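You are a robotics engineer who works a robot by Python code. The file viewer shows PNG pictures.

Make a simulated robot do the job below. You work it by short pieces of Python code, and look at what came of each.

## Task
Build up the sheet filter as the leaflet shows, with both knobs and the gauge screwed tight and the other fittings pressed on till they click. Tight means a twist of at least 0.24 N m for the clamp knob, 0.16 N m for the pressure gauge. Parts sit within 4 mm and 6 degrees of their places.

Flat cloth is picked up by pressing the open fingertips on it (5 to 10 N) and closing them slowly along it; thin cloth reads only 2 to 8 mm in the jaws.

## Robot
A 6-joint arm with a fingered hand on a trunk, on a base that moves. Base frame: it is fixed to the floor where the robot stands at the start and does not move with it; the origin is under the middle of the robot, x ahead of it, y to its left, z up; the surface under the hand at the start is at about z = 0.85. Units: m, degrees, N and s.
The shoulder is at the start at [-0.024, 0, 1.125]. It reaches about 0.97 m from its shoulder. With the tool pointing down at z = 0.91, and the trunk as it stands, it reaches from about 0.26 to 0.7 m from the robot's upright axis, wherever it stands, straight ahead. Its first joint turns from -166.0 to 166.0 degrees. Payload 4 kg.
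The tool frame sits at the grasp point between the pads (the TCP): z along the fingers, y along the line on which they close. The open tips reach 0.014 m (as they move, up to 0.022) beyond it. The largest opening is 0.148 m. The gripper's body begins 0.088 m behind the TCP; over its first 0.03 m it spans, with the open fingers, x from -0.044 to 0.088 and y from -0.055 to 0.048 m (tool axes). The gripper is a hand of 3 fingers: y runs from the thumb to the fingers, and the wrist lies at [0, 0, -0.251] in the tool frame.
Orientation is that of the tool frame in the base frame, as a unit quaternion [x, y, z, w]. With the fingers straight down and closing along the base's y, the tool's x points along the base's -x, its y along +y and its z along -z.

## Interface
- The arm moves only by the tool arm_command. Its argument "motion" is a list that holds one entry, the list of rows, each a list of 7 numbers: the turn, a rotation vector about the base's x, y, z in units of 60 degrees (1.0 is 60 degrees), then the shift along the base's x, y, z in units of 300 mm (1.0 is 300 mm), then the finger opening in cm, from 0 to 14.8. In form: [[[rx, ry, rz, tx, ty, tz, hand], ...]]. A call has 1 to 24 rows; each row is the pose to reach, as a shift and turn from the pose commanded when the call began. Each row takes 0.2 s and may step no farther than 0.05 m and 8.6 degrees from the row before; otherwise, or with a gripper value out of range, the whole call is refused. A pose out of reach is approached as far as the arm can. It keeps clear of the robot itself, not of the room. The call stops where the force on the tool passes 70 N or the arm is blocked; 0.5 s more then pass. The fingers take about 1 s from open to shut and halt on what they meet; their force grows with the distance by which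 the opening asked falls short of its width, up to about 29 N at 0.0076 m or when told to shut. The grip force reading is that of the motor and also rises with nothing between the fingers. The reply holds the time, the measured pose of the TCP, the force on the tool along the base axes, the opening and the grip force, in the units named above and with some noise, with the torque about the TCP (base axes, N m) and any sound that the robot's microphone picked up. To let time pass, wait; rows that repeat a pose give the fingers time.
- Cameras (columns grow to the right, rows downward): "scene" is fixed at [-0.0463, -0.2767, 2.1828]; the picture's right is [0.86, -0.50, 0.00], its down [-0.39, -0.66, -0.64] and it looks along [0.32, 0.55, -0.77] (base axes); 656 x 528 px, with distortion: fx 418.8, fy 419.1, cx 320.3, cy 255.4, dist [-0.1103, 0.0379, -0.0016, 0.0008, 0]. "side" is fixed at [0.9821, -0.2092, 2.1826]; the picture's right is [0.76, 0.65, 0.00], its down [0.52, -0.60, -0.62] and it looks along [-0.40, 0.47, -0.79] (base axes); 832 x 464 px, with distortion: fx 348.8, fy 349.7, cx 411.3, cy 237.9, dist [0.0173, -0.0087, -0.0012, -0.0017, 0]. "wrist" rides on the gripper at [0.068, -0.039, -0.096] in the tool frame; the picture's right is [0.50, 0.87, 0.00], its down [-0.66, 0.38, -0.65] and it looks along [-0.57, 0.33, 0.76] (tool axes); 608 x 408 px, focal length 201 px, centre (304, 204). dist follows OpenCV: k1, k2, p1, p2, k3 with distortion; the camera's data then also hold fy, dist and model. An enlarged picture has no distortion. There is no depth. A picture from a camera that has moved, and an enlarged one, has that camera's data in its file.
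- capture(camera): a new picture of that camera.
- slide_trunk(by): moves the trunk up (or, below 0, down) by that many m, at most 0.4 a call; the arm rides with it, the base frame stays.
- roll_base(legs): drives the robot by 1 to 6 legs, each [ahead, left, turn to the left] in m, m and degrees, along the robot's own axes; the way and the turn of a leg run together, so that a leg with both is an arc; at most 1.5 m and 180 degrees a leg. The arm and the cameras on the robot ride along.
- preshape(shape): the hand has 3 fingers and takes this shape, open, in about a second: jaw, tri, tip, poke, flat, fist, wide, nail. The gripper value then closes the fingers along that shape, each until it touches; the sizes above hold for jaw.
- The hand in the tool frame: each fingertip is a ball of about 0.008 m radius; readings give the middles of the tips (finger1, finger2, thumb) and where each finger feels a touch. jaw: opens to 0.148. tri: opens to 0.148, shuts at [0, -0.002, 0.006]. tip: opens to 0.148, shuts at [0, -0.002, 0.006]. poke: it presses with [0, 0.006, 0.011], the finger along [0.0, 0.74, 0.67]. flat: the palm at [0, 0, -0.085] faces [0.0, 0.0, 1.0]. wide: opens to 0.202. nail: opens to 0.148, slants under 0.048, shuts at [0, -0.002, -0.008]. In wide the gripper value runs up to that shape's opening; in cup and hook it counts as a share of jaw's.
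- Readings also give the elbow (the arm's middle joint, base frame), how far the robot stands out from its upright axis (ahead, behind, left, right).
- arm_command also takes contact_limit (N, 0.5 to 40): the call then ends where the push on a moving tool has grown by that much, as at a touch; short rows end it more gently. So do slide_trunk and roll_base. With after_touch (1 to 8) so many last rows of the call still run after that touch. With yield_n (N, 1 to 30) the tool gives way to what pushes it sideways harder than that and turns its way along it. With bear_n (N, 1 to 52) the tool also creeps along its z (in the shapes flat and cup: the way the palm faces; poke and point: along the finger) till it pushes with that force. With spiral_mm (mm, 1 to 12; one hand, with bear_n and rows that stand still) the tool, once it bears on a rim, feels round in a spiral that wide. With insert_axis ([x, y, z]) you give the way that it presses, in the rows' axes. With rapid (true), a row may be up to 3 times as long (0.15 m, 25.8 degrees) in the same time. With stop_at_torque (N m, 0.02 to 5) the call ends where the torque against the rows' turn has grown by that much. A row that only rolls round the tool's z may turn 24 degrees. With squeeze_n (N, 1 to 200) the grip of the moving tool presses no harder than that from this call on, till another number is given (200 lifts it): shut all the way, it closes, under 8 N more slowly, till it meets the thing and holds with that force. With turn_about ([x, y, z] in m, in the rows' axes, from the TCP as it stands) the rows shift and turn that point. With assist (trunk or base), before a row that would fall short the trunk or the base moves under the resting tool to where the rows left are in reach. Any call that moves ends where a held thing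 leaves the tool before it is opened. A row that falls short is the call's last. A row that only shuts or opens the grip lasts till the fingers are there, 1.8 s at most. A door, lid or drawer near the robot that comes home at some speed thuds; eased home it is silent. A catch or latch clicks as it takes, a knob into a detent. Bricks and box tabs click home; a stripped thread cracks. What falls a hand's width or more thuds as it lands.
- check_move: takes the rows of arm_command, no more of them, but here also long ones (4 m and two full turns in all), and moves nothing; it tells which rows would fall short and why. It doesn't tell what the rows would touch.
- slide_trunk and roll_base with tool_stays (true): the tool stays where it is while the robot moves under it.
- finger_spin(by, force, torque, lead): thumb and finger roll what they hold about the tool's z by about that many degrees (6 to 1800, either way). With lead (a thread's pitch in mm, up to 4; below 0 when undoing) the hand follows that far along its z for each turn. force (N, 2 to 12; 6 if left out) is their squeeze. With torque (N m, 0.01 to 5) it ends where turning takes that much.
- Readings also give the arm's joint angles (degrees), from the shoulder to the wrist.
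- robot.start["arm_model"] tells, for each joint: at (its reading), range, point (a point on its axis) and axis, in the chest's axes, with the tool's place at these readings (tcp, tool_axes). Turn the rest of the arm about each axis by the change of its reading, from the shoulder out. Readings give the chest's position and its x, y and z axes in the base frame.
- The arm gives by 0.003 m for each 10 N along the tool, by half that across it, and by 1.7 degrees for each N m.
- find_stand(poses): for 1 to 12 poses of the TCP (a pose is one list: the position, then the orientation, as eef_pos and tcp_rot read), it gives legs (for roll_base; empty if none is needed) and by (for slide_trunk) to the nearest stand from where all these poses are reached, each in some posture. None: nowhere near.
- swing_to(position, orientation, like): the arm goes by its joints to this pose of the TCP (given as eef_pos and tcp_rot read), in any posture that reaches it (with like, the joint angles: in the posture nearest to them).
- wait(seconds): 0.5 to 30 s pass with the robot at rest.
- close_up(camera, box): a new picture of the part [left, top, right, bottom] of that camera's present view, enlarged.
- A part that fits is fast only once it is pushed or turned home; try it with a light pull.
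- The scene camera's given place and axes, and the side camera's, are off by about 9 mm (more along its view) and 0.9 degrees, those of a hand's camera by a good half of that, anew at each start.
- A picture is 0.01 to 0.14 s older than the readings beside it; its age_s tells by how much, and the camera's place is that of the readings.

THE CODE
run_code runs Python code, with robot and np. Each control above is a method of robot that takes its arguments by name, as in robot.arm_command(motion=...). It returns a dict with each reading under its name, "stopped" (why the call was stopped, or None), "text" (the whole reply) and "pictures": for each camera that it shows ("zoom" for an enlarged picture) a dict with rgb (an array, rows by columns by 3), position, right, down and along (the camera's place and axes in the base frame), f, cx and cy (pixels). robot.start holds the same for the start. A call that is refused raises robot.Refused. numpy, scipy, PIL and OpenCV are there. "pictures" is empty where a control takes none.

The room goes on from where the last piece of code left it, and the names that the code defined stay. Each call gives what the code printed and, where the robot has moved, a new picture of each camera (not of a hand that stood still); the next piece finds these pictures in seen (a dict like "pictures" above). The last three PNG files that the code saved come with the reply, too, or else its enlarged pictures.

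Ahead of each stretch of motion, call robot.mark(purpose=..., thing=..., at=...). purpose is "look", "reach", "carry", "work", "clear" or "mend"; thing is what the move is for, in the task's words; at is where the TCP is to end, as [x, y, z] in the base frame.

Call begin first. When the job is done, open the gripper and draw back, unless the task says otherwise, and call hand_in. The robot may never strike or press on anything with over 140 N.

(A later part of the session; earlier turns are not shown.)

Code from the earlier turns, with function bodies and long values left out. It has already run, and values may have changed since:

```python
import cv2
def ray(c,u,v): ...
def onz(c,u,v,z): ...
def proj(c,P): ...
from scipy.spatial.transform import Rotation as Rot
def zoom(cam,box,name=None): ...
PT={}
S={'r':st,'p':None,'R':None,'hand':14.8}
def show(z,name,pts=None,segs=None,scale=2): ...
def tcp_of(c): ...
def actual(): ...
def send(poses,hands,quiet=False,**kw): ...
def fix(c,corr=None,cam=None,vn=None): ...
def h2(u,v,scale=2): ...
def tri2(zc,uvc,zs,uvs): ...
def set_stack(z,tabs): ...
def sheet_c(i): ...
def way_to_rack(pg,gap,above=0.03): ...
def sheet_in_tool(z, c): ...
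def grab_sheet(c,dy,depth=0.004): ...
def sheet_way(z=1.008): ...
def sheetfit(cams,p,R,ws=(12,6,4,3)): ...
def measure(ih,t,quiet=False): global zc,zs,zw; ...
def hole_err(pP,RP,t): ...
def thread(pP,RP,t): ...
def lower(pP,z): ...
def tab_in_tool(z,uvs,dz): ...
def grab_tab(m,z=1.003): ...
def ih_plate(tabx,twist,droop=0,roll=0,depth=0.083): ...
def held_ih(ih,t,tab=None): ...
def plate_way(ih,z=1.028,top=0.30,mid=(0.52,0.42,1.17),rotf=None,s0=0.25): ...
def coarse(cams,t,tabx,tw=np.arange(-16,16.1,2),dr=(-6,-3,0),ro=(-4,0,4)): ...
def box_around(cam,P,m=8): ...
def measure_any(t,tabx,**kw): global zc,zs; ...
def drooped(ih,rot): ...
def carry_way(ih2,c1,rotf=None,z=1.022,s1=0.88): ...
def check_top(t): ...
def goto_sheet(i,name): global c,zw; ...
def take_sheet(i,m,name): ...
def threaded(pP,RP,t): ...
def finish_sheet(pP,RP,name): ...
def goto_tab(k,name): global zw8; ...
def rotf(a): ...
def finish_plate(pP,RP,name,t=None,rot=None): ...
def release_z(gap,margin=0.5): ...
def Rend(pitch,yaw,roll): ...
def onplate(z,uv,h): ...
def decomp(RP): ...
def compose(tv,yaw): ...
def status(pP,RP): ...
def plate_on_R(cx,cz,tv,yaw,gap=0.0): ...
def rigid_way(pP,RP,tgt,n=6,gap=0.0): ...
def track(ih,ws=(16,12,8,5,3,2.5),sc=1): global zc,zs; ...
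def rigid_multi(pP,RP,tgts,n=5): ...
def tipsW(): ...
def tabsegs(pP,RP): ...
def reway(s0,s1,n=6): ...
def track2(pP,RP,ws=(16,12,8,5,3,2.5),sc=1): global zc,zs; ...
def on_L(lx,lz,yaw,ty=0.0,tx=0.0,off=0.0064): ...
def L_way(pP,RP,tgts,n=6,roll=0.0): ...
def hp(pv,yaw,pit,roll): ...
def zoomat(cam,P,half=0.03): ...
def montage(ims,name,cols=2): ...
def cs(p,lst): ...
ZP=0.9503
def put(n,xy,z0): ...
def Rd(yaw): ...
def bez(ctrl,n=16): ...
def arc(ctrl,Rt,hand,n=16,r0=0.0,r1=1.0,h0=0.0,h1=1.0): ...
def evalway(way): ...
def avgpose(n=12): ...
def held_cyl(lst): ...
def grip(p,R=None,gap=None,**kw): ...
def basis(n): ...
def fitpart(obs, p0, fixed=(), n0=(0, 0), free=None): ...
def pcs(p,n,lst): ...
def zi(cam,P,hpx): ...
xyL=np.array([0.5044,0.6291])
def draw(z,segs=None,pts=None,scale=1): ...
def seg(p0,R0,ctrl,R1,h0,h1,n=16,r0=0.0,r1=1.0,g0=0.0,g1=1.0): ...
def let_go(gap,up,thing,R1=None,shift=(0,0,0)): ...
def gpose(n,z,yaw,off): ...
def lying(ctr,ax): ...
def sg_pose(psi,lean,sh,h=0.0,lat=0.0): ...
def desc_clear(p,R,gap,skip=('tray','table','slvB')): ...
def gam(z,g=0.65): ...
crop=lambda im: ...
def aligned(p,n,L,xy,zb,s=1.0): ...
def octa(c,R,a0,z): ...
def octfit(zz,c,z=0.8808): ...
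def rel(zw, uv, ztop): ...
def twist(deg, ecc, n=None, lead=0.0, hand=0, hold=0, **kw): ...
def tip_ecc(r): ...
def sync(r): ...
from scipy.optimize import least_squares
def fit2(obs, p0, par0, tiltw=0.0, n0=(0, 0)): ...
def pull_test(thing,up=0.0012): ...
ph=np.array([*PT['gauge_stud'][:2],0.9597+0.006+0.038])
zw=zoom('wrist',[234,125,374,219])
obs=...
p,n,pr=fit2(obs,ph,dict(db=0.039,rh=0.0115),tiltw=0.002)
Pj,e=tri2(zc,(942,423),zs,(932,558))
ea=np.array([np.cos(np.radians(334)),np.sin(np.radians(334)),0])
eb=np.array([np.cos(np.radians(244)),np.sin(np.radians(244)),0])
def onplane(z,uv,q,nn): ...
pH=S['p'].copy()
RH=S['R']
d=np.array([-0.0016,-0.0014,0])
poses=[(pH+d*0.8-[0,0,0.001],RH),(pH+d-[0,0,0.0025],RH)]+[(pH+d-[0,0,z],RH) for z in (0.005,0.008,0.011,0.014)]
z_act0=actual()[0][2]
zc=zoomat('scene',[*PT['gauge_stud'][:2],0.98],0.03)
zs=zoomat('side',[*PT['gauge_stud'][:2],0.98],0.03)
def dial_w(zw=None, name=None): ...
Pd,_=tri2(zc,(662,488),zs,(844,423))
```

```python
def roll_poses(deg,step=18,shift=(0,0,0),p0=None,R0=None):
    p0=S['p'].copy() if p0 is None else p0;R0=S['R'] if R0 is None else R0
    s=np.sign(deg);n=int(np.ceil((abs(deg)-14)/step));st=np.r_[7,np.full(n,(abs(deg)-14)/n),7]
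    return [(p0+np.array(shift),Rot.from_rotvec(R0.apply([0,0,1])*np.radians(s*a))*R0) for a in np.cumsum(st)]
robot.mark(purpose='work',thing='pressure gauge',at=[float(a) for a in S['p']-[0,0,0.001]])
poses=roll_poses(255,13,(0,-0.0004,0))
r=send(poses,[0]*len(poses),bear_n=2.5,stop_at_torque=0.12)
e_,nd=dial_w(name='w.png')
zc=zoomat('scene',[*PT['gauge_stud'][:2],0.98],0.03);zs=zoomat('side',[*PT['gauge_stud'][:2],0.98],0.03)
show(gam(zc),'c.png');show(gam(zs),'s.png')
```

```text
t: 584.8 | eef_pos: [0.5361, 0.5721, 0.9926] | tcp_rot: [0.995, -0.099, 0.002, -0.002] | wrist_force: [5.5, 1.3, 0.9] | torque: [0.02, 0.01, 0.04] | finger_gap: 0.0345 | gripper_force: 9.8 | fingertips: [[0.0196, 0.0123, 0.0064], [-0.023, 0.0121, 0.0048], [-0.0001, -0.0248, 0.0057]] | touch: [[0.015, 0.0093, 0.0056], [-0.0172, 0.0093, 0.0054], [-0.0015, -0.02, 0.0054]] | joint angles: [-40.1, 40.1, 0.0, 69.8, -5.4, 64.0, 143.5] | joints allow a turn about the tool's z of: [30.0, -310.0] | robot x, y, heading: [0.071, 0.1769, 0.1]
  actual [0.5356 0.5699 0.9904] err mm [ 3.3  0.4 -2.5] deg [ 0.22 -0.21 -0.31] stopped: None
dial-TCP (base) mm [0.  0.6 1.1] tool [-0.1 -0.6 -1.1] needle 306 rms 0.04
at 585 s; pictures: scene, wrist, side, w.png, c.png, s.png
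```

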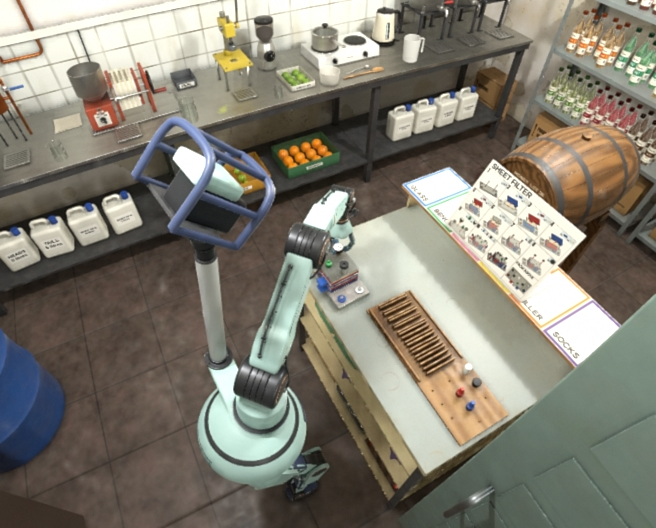

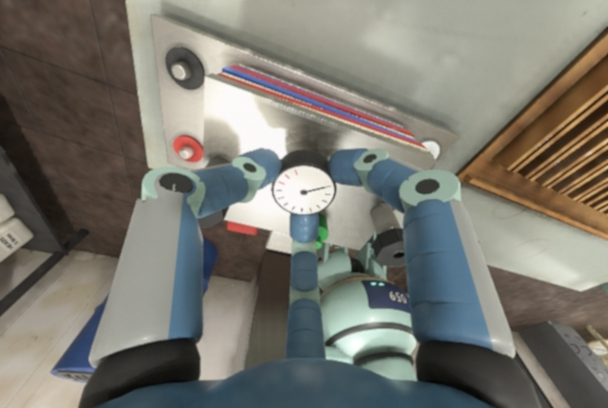

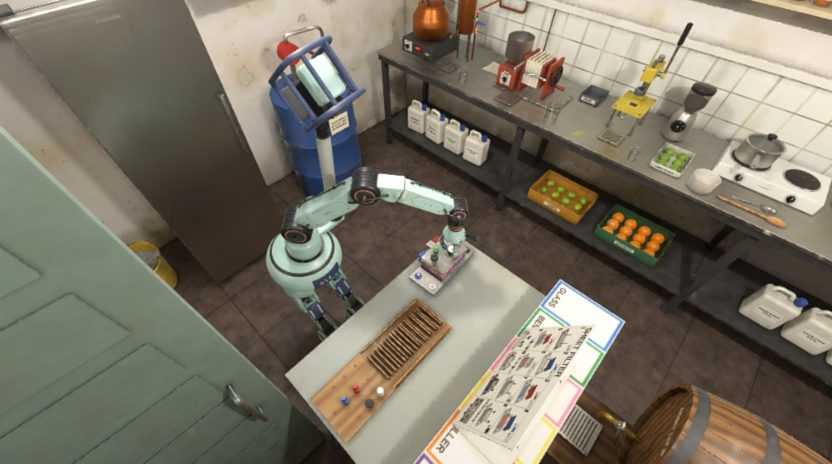

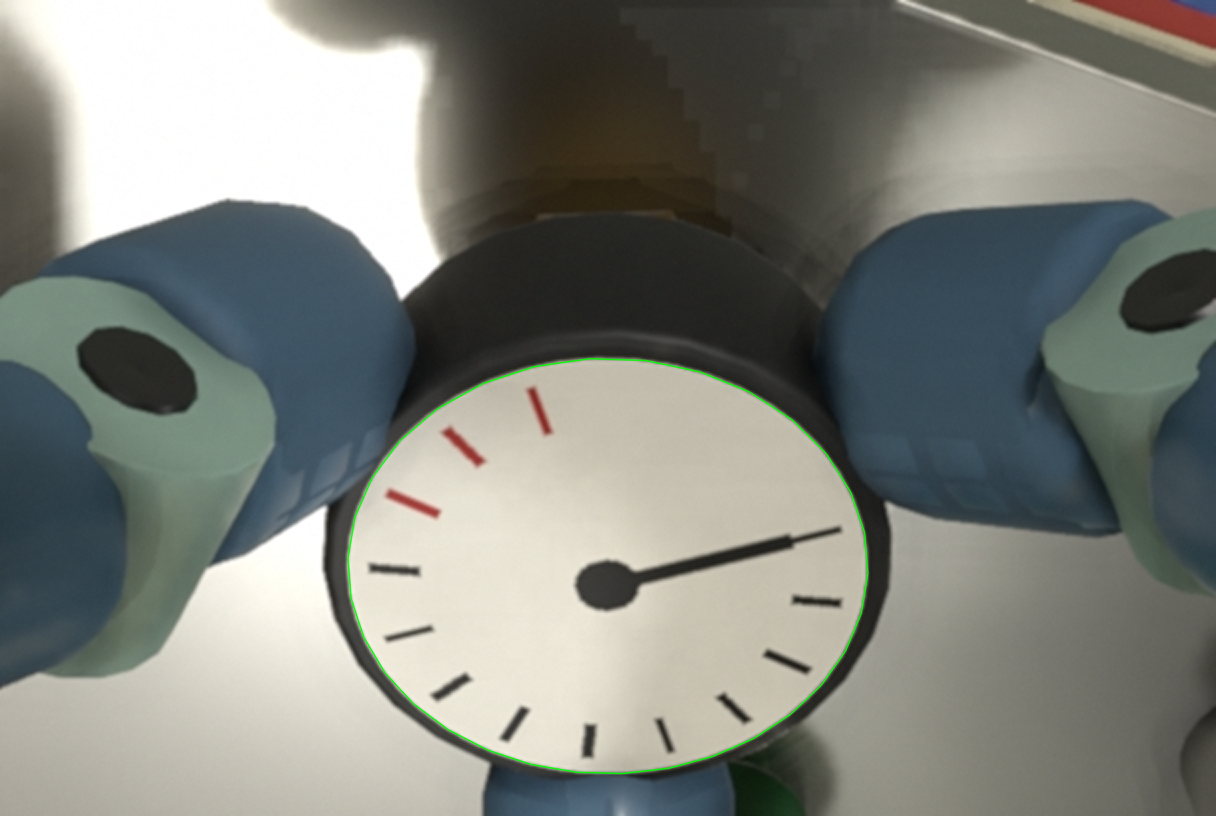

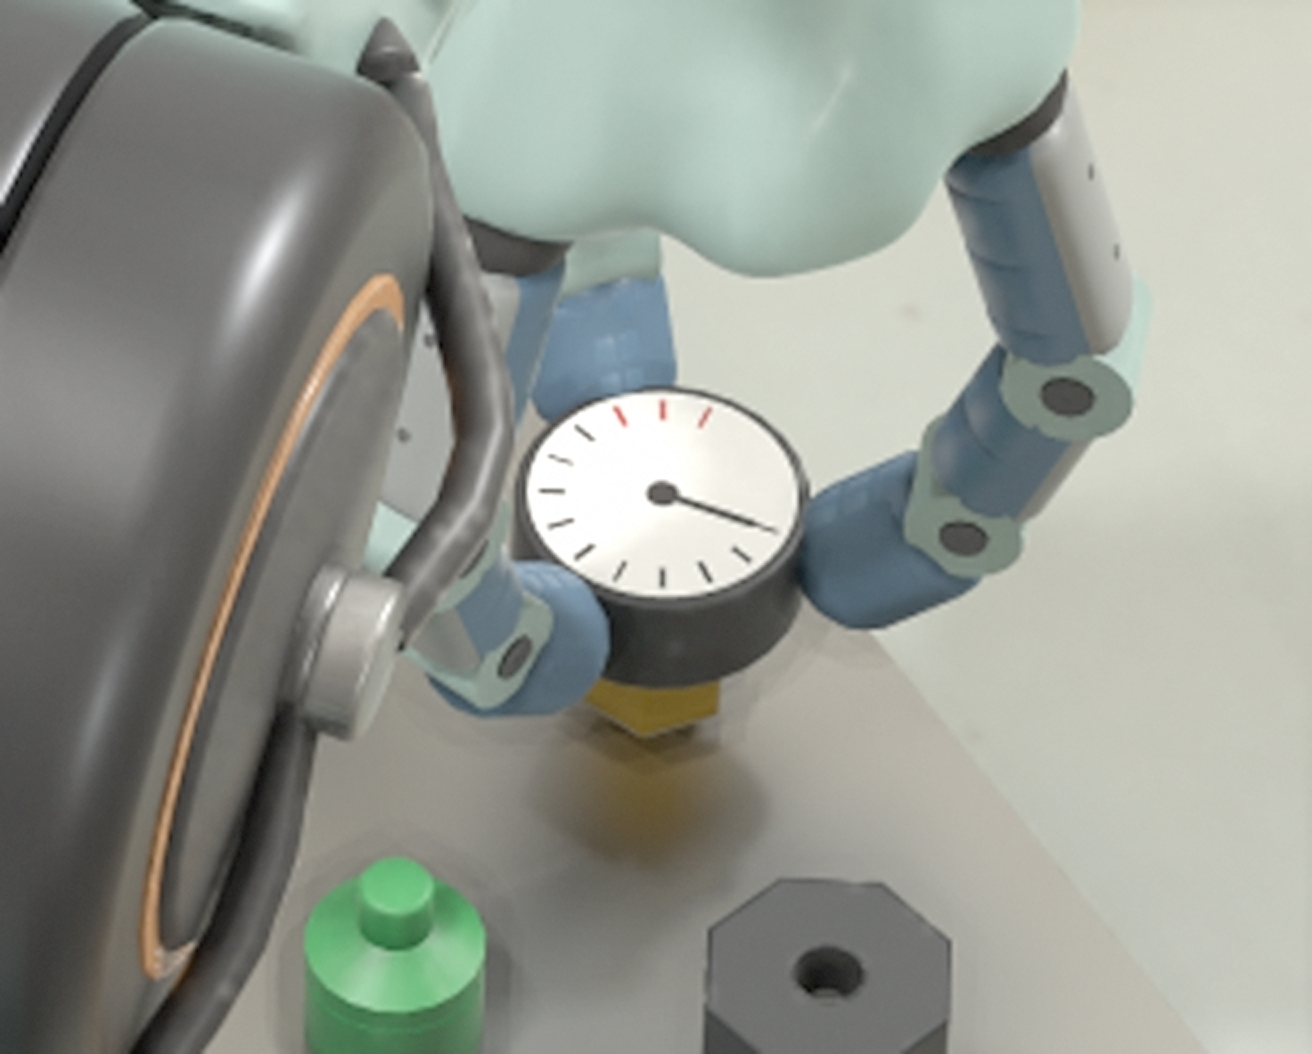

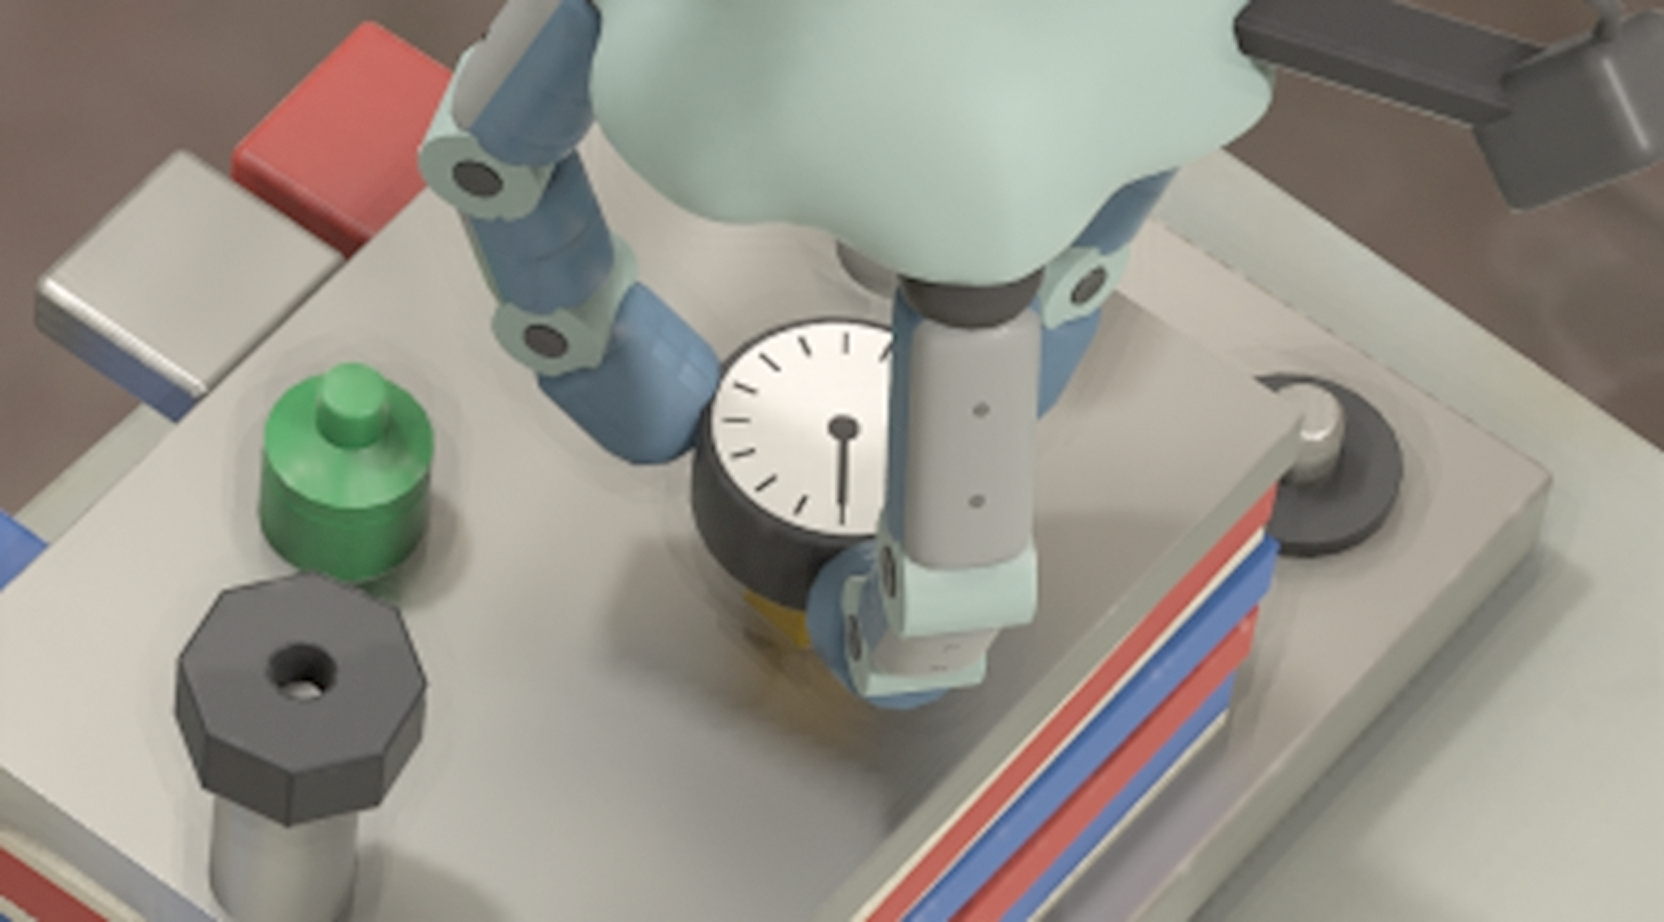

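```python
print(tri2(zc,(662,493),zs,(843,428))[0])
def wind_back(deg,shift=(0,0,0),gap=4.3,lift=0.006,**kw):
    p0=S['p'].copy();R0=S['R'];sh=np.array(shift,float)
    ps=roll_poses(-deg,22,sh+[0,0,lift])
    ps[-1]=(p0+sh,ps[-1][1])
    poses=[(p0,R0)]+ps+[ps[-1]]*2
    return send(poses,[gap]*(len(poses)-1)+[0],**kw)
r=wind_back(300,(0.0004,0,0.0012),squeeze_n=8)
e_,nd=dial_w(name='w.png');print(tip_ecc(r))
```

```text
[0.5329 0.5702 0.9914]
t: 590.6 | eef_pos: [0.534, 0.5715, 0.9918] | tcp_rot: [0.815, -0.579, -0.003, -0.002] | wrist_force: [0.3, -0.7, 0.0] | mean force: [0.23, 0.26, 0.13] | torque: [0.03, -0.01, 0.01] | finger_gap: 0.0358 | gripper_force: 8.0 | fingertips: [[0.0211, 0.0124, 0.006], [-0.0223, 0.013, 0.0054], [0.0006, -0.0257, 0.0061]] | touch: [[0.0166, 0.0092, 0.006], [-0.017, 0.0092, 0.005], [-0.0006, -0.0203, 0.0063]] | joint angles: [-40.0, 40.0, 0.0, 70.0, -5.0, 64.2, -157.3] | joints allow a turn about the tool's z of: [330.0, -10.0] | robot x, y, heading: [0.071, 0.1769, 0.1]
  actual [0.5336 0.5695 0.9921] err mm [-2.3 -0.5  0.5] deg [0.18 0.37 0.58] stopped: None
dial-TCP (base) mm [ 1.4 -0.4  0.7] tool [ 0.9 -1.2 -0.7] needle 304 rms 0.02
(array([-0.0008, -0.0004]), np.float64(0.025328133333333336))
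at 591 s; pictures: scene, wrist, side, w.png
```

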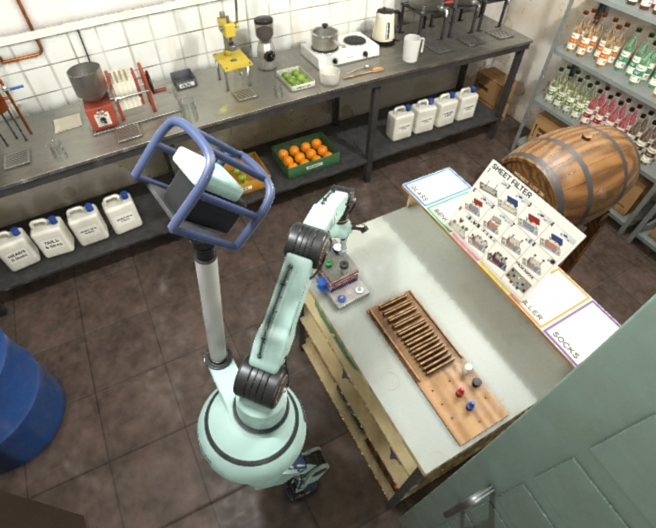

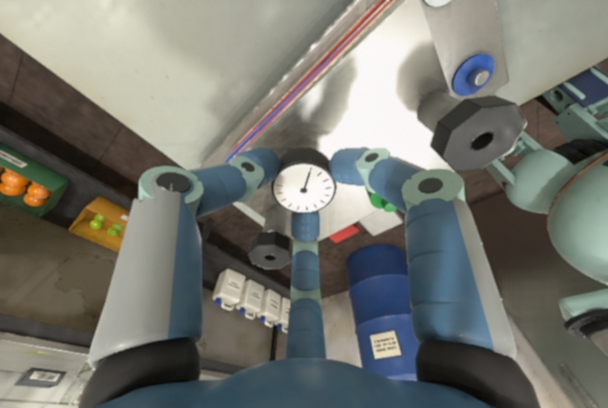

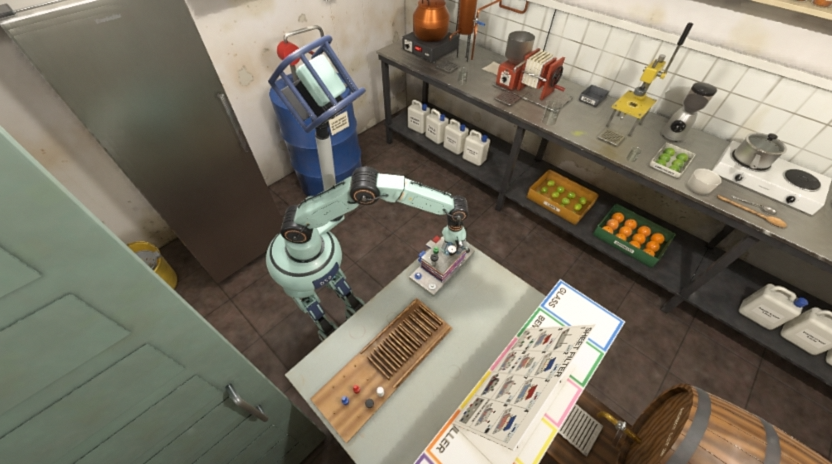

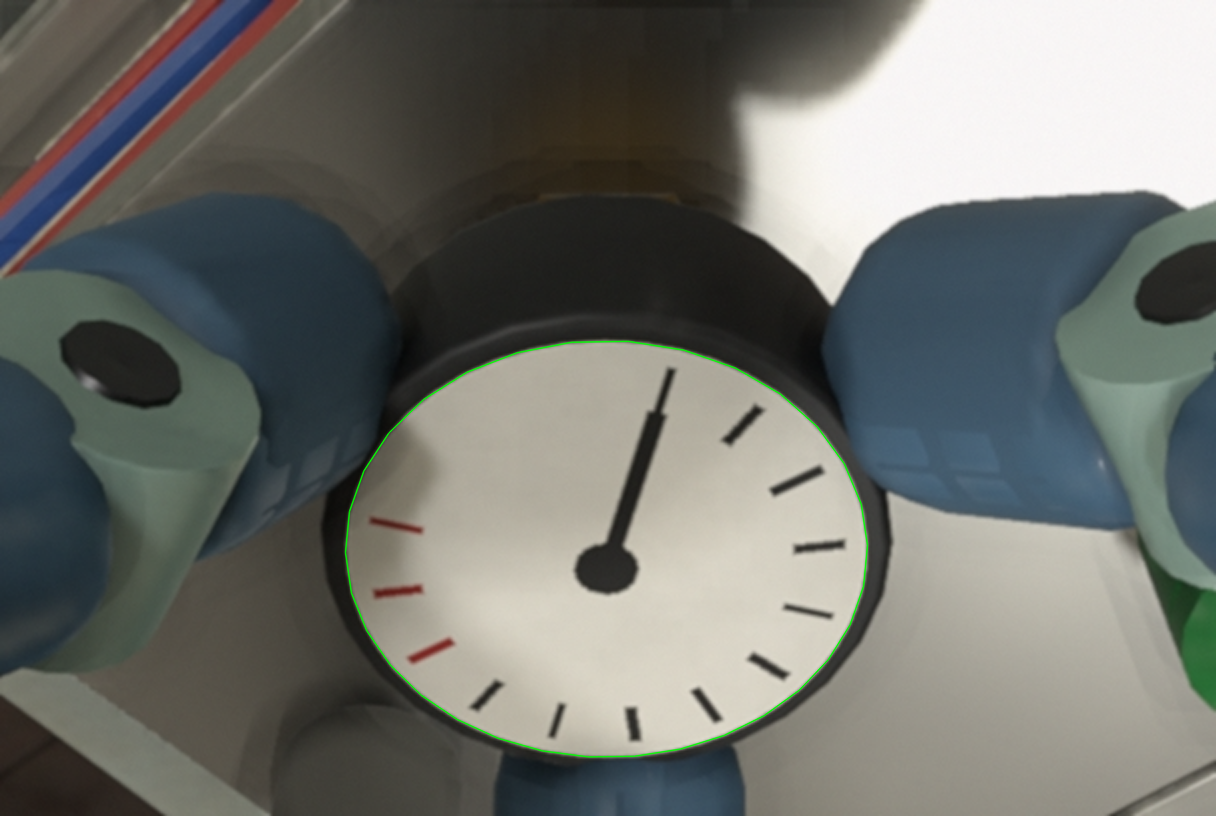

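```python
poses=roll_poses(300,17,(0.0007,0,0))
r=send(poses,[0]*len(poses),bear_n=2,stop_at_torque=0.1)
e_,nd=dial_w()
zc=zoomat('scene',[*PT['gauge_stud'][:2],0.98],0.03);zs=zoomat('side',[*PT['gauge_stud'][:2],0.98],0.03)
show(gam(zc),'c.png');show(gam(zs),'s.png')
```

```text
t: 594.8 | eef_pos: [0.5342, 0.5714, 0.9904] | tcp_rot: [0.995, -0.095, 0.0, -0.003] | wrist_force: [1.6, -0.7, -0.3] | torque: [-0.01, 0.02, 0.03] | finger_gap: 0.0363 | gripper_force: 8.0 | fingertips: [[0.0211, 0.0124, 0.006], [-0.022, 0.0119, 0.005], [0.0006, -0.0257, 0.0061]] | touch: [[0.0171, 0.009, 0.0055], [-0.0172, 0.009, 0.0055], [-0.0006, -0.0211, 0.0057]] | joint angles: [-40.1, 40.1, 0.0, 70.0, -5.3, 63.9, 142.9] | joints allow a turn about the tool's z of: [30.0, -310.0] | robot x, y, heading: [0.071, 0.1769, 0.1]
  actual [0.5345 0.57   0.9905] err mm [-2.1  0.1 -1.1] deg [0.1  0.12 0.36] stopped: None
dial-TCP (base) mm [0.9 1.2 1. ] tool [ 0.7 -1.4 -1. ] needle 5 rms 0.03
at 595 s; pictures: scene, wrist, side, c.png, s.png
```

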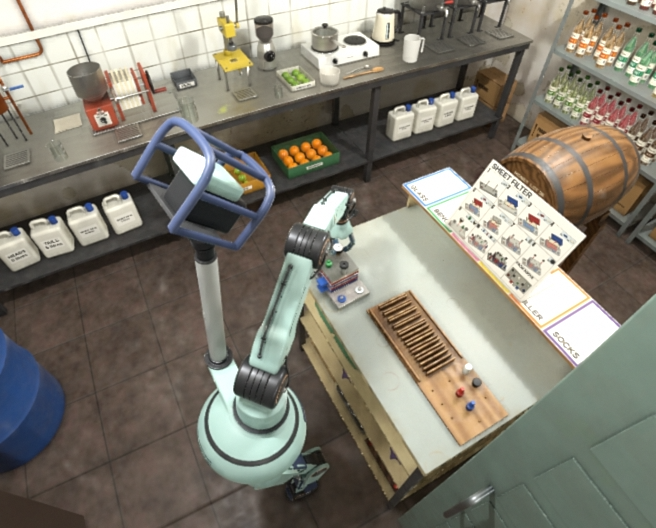

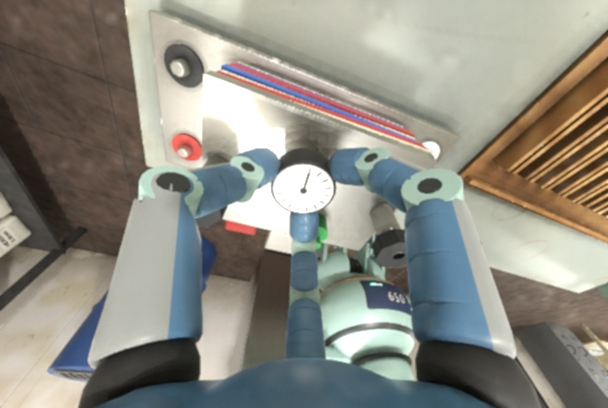

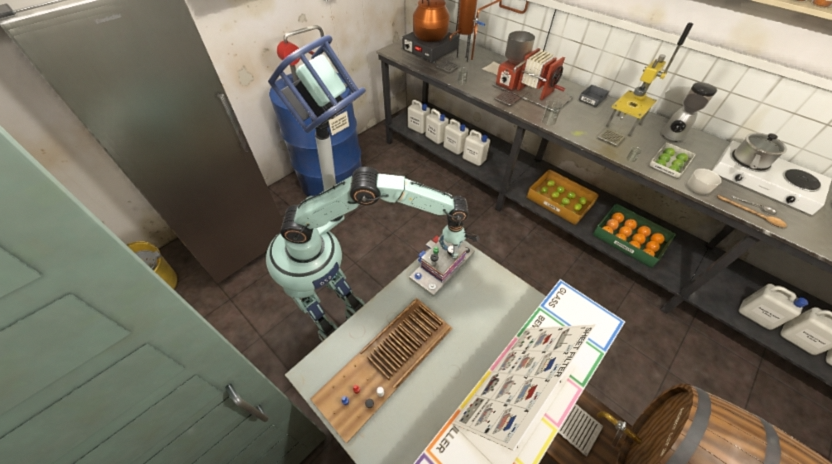

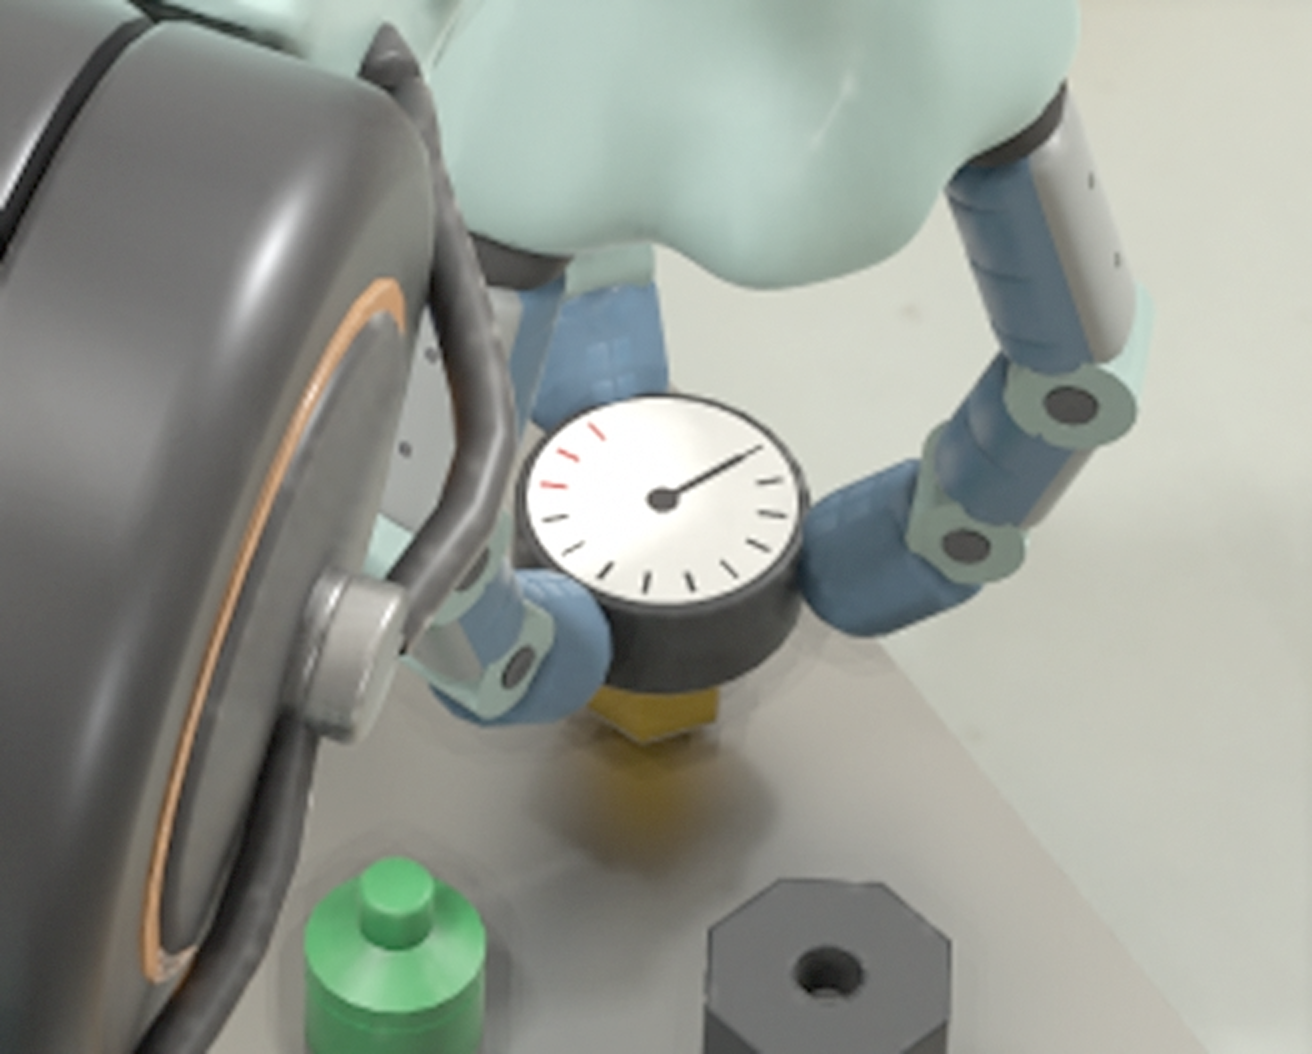

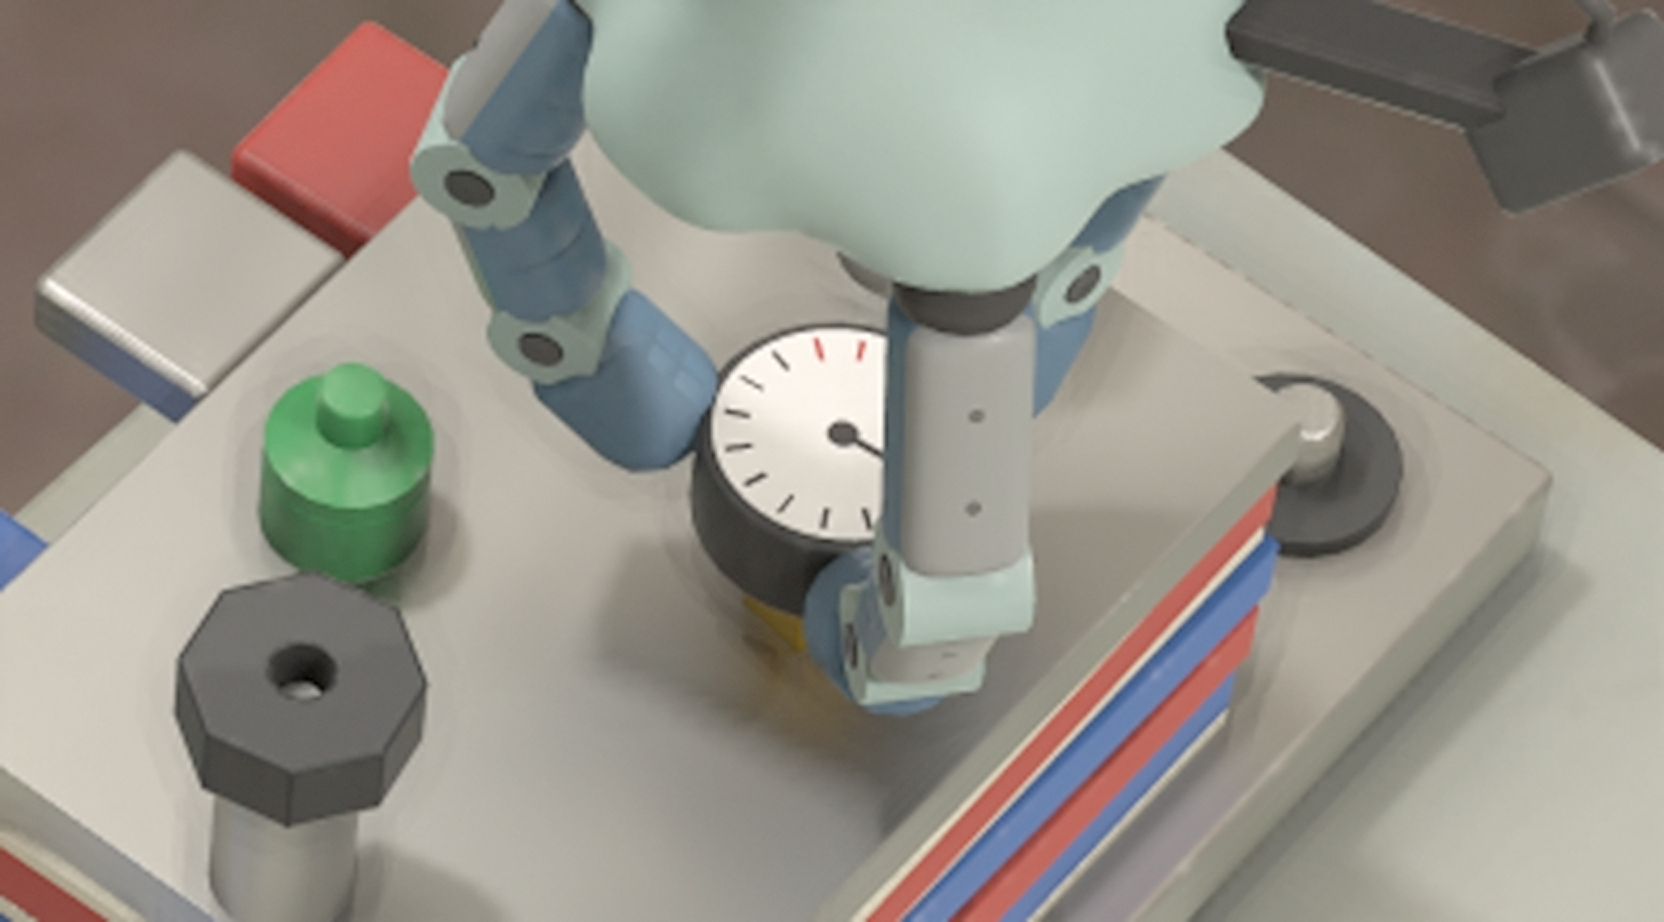

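```python
print(tri2(zc,(662,499),zs,(843,433))[0])
r=wind_back(300,(0.0002,0.0002,0.0012),quiet=True)
e_,nd=dial_w();print(r['stopped'],r['wrist_force'],r['finger_gap'],r['joint angles'])
if not r['stopped'] and abs((nd-5+180)%360-180)<12:
    poses=roll_poses(300,14,(0,0,0))
    r=send(poses,[0]*len(poses),bear_n=2,stop_at_torque=0.09)
    e_,nd=dial_w()
zc=zoomat('scene',[*PT['gauge_stud'][:2],0.98],0.03);zs=zoomat('side',[*PT['gauge_stud'][:2],0.98],0.03)
show(gam(zc),'c.png');show(gam(zs),'s.png')
```

```text
[0.533  0.5703 0.9902]
dial-TCP (base) mm [ 0.7 -0.4  1. ] tool [ 0.6 -0.6 -1. ] needle 5 rms 0.02
None [0.1, 0.0, -0.6] 0.0358 [-40.0, 40.4, 0.0, 69.4, -4.9, 64.6, -157.2]
t: 601.3 | eef_pos: [0.5345, 0.571, 0.9899] | tcp_rot: [-0.648, 0.762, 0.005, 0.003] | wrist_force: [0.9, -1.5, 1.6] | torque: [0.05, 0.04, -0.09] | finger_gap: 0.035 | gripper_force: 6.8 | fingertips: [[0.0209, 0.0137, 0.0053], [-0.023, 0.012, 0.0059], [-0.0002, -0.0246, 0.006]] | touch: [[0.0164, 0.0099, 0.0058], [-0.0176, 0.0087, 0.0059], [0.0, -0.0197, 0.0058]] | joint angles: [-39.9, 40.0, 0.0, 70.2, -4.6, 63.7, -129.1] | joints allow a turn about the tool's z of: [300.0, -40.0] | robot x, y, heading: [0.071, 0.1769, 0.1] | stopped in row 4: the torque grew by the amount asked; the commanded pose is now the measured one
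  actual [0.534  0.5709 0.9903] err mm [-0.8  0.6 -1.4] deg [  0.38   1.18 -88.36] stopped: stopped in row 4: the torque grew by the amount asked; the commanded pose is now the measured one
dial-TCP (base) mm [ 0.4 -0.3  1. ] tool [ 0.3 -0.4 -1. ] needle 333 rms 0.03
at 601 s; pictures: scene, wrist, side, c.png, s.png
```

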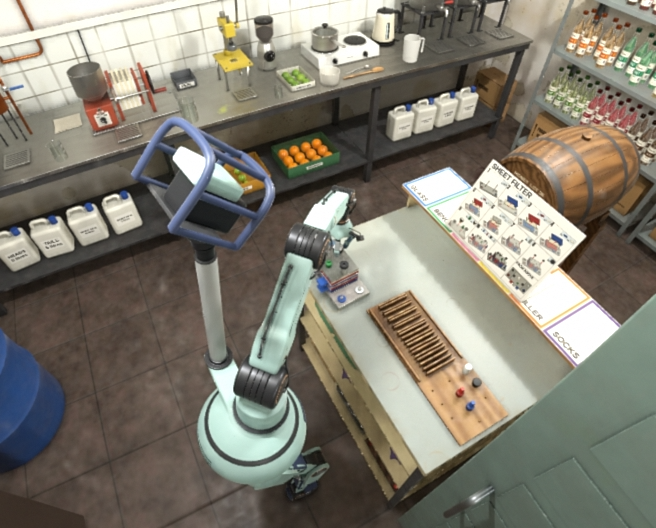

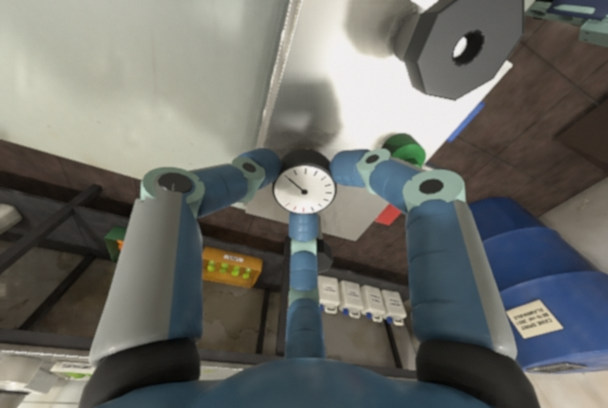

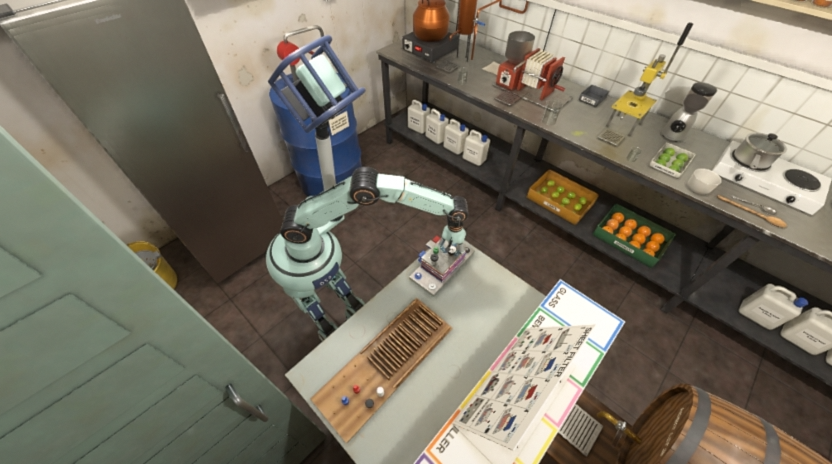

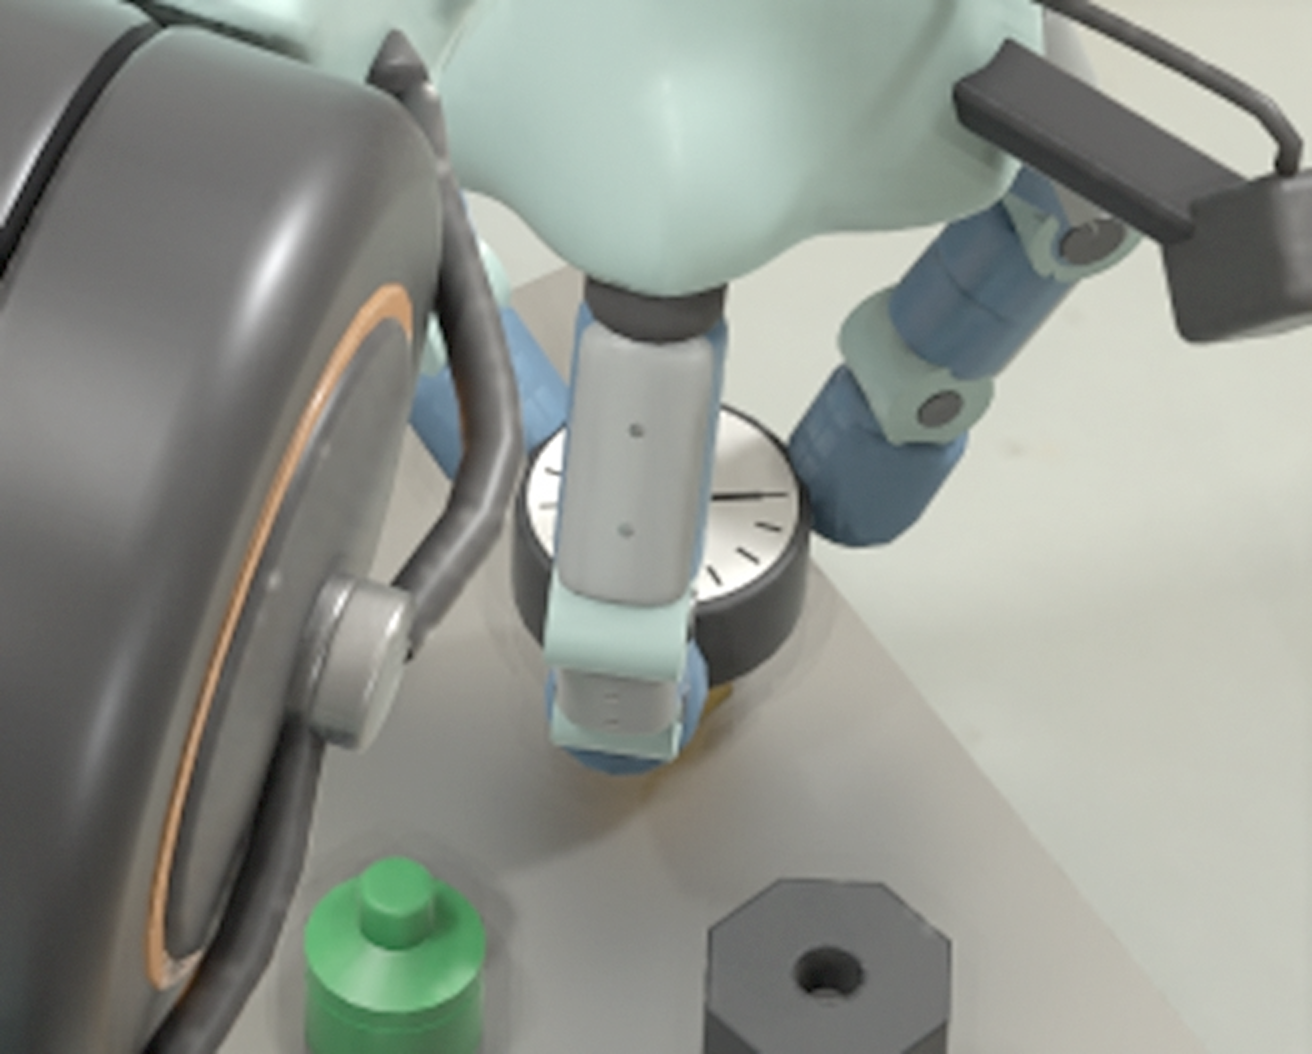

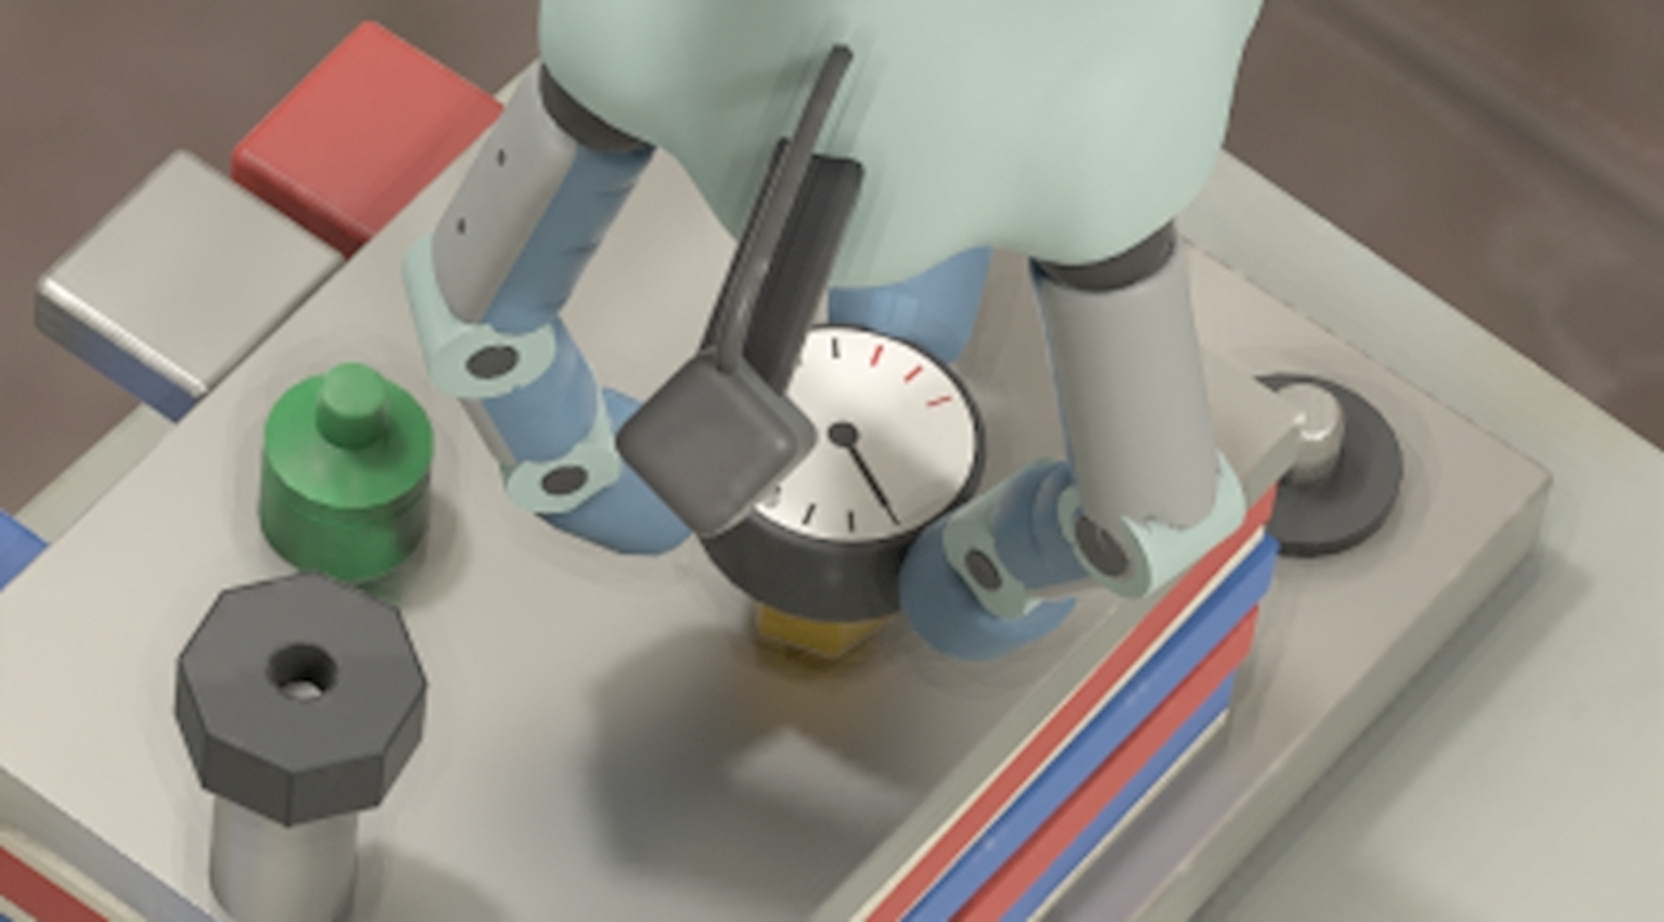

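```python
print(r['text'])
zs2=zoomat('side',[*PT['gauge_stud'][:2],0.955],0.012);zc2=zoomat('scene',[0.512,0.612,1.0],0.03)
show(gam(zs2,0.8),'s.png',segs=cs([0.533,0.5703],[(ZP,0.0214)]))
kn=cs(xyL,[(0.999,0.034),(0.989,0.034)])
show(gam(zc2),'c.png',segs=kn)
zw=zoom('wrist',[264,200,364,300]);show(gam(zw),'w.png',segs=kn)
```

```text
t: 601.3
eef_pos: [0.5345, 0.571, 0.9899]
tcp_rot: [-0.648, 0.762, 0.005, 0.003]
wrist_force: [0.9, -1.5, 1.6]
torque: [0.05, 0.04, -0.09]
finger_gap: 0.035
gripper_force: 6.8
shape: tip
fingertips: [[0.0209, 0.0137, 0.0053], [-0.023, 0.012, 0.0059], [-0.0002, -0.0246, 0.006]]
touch: [[0.0164, 0.0099, 0.0058], [-0.0176, 0.0087, 0.0059], [0.0, -0.0197, 0.0058]]
joint angles: [-39.9, 40.0, 0.0, 70.2, -4.6, 63.7, -129.1]
elbow: [0.289, 0.35, 1.3596]
joints allow a turn about the tool's z of: [300.0, -40.0]
trunk travel left (down, up): [-0.275, 0.042]
robot x, y, heading: [0.071, 0.1769, 0.1]
stands out: [0.529, 0.278, 0.457, 0.26]
chest position: [0.0195, 0.179, 1.1301]
chest axes: [[0.9912, -0.0001, -0.1323], [0.0001, 1.0, 0.0002], [0.1323, -0.0002, 0.9912]]
stopped in row 4: the torque grew by the amount asked; the commanded pose is now the measured one
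at 601 s; pictures: s.png, c.png, w.png
```

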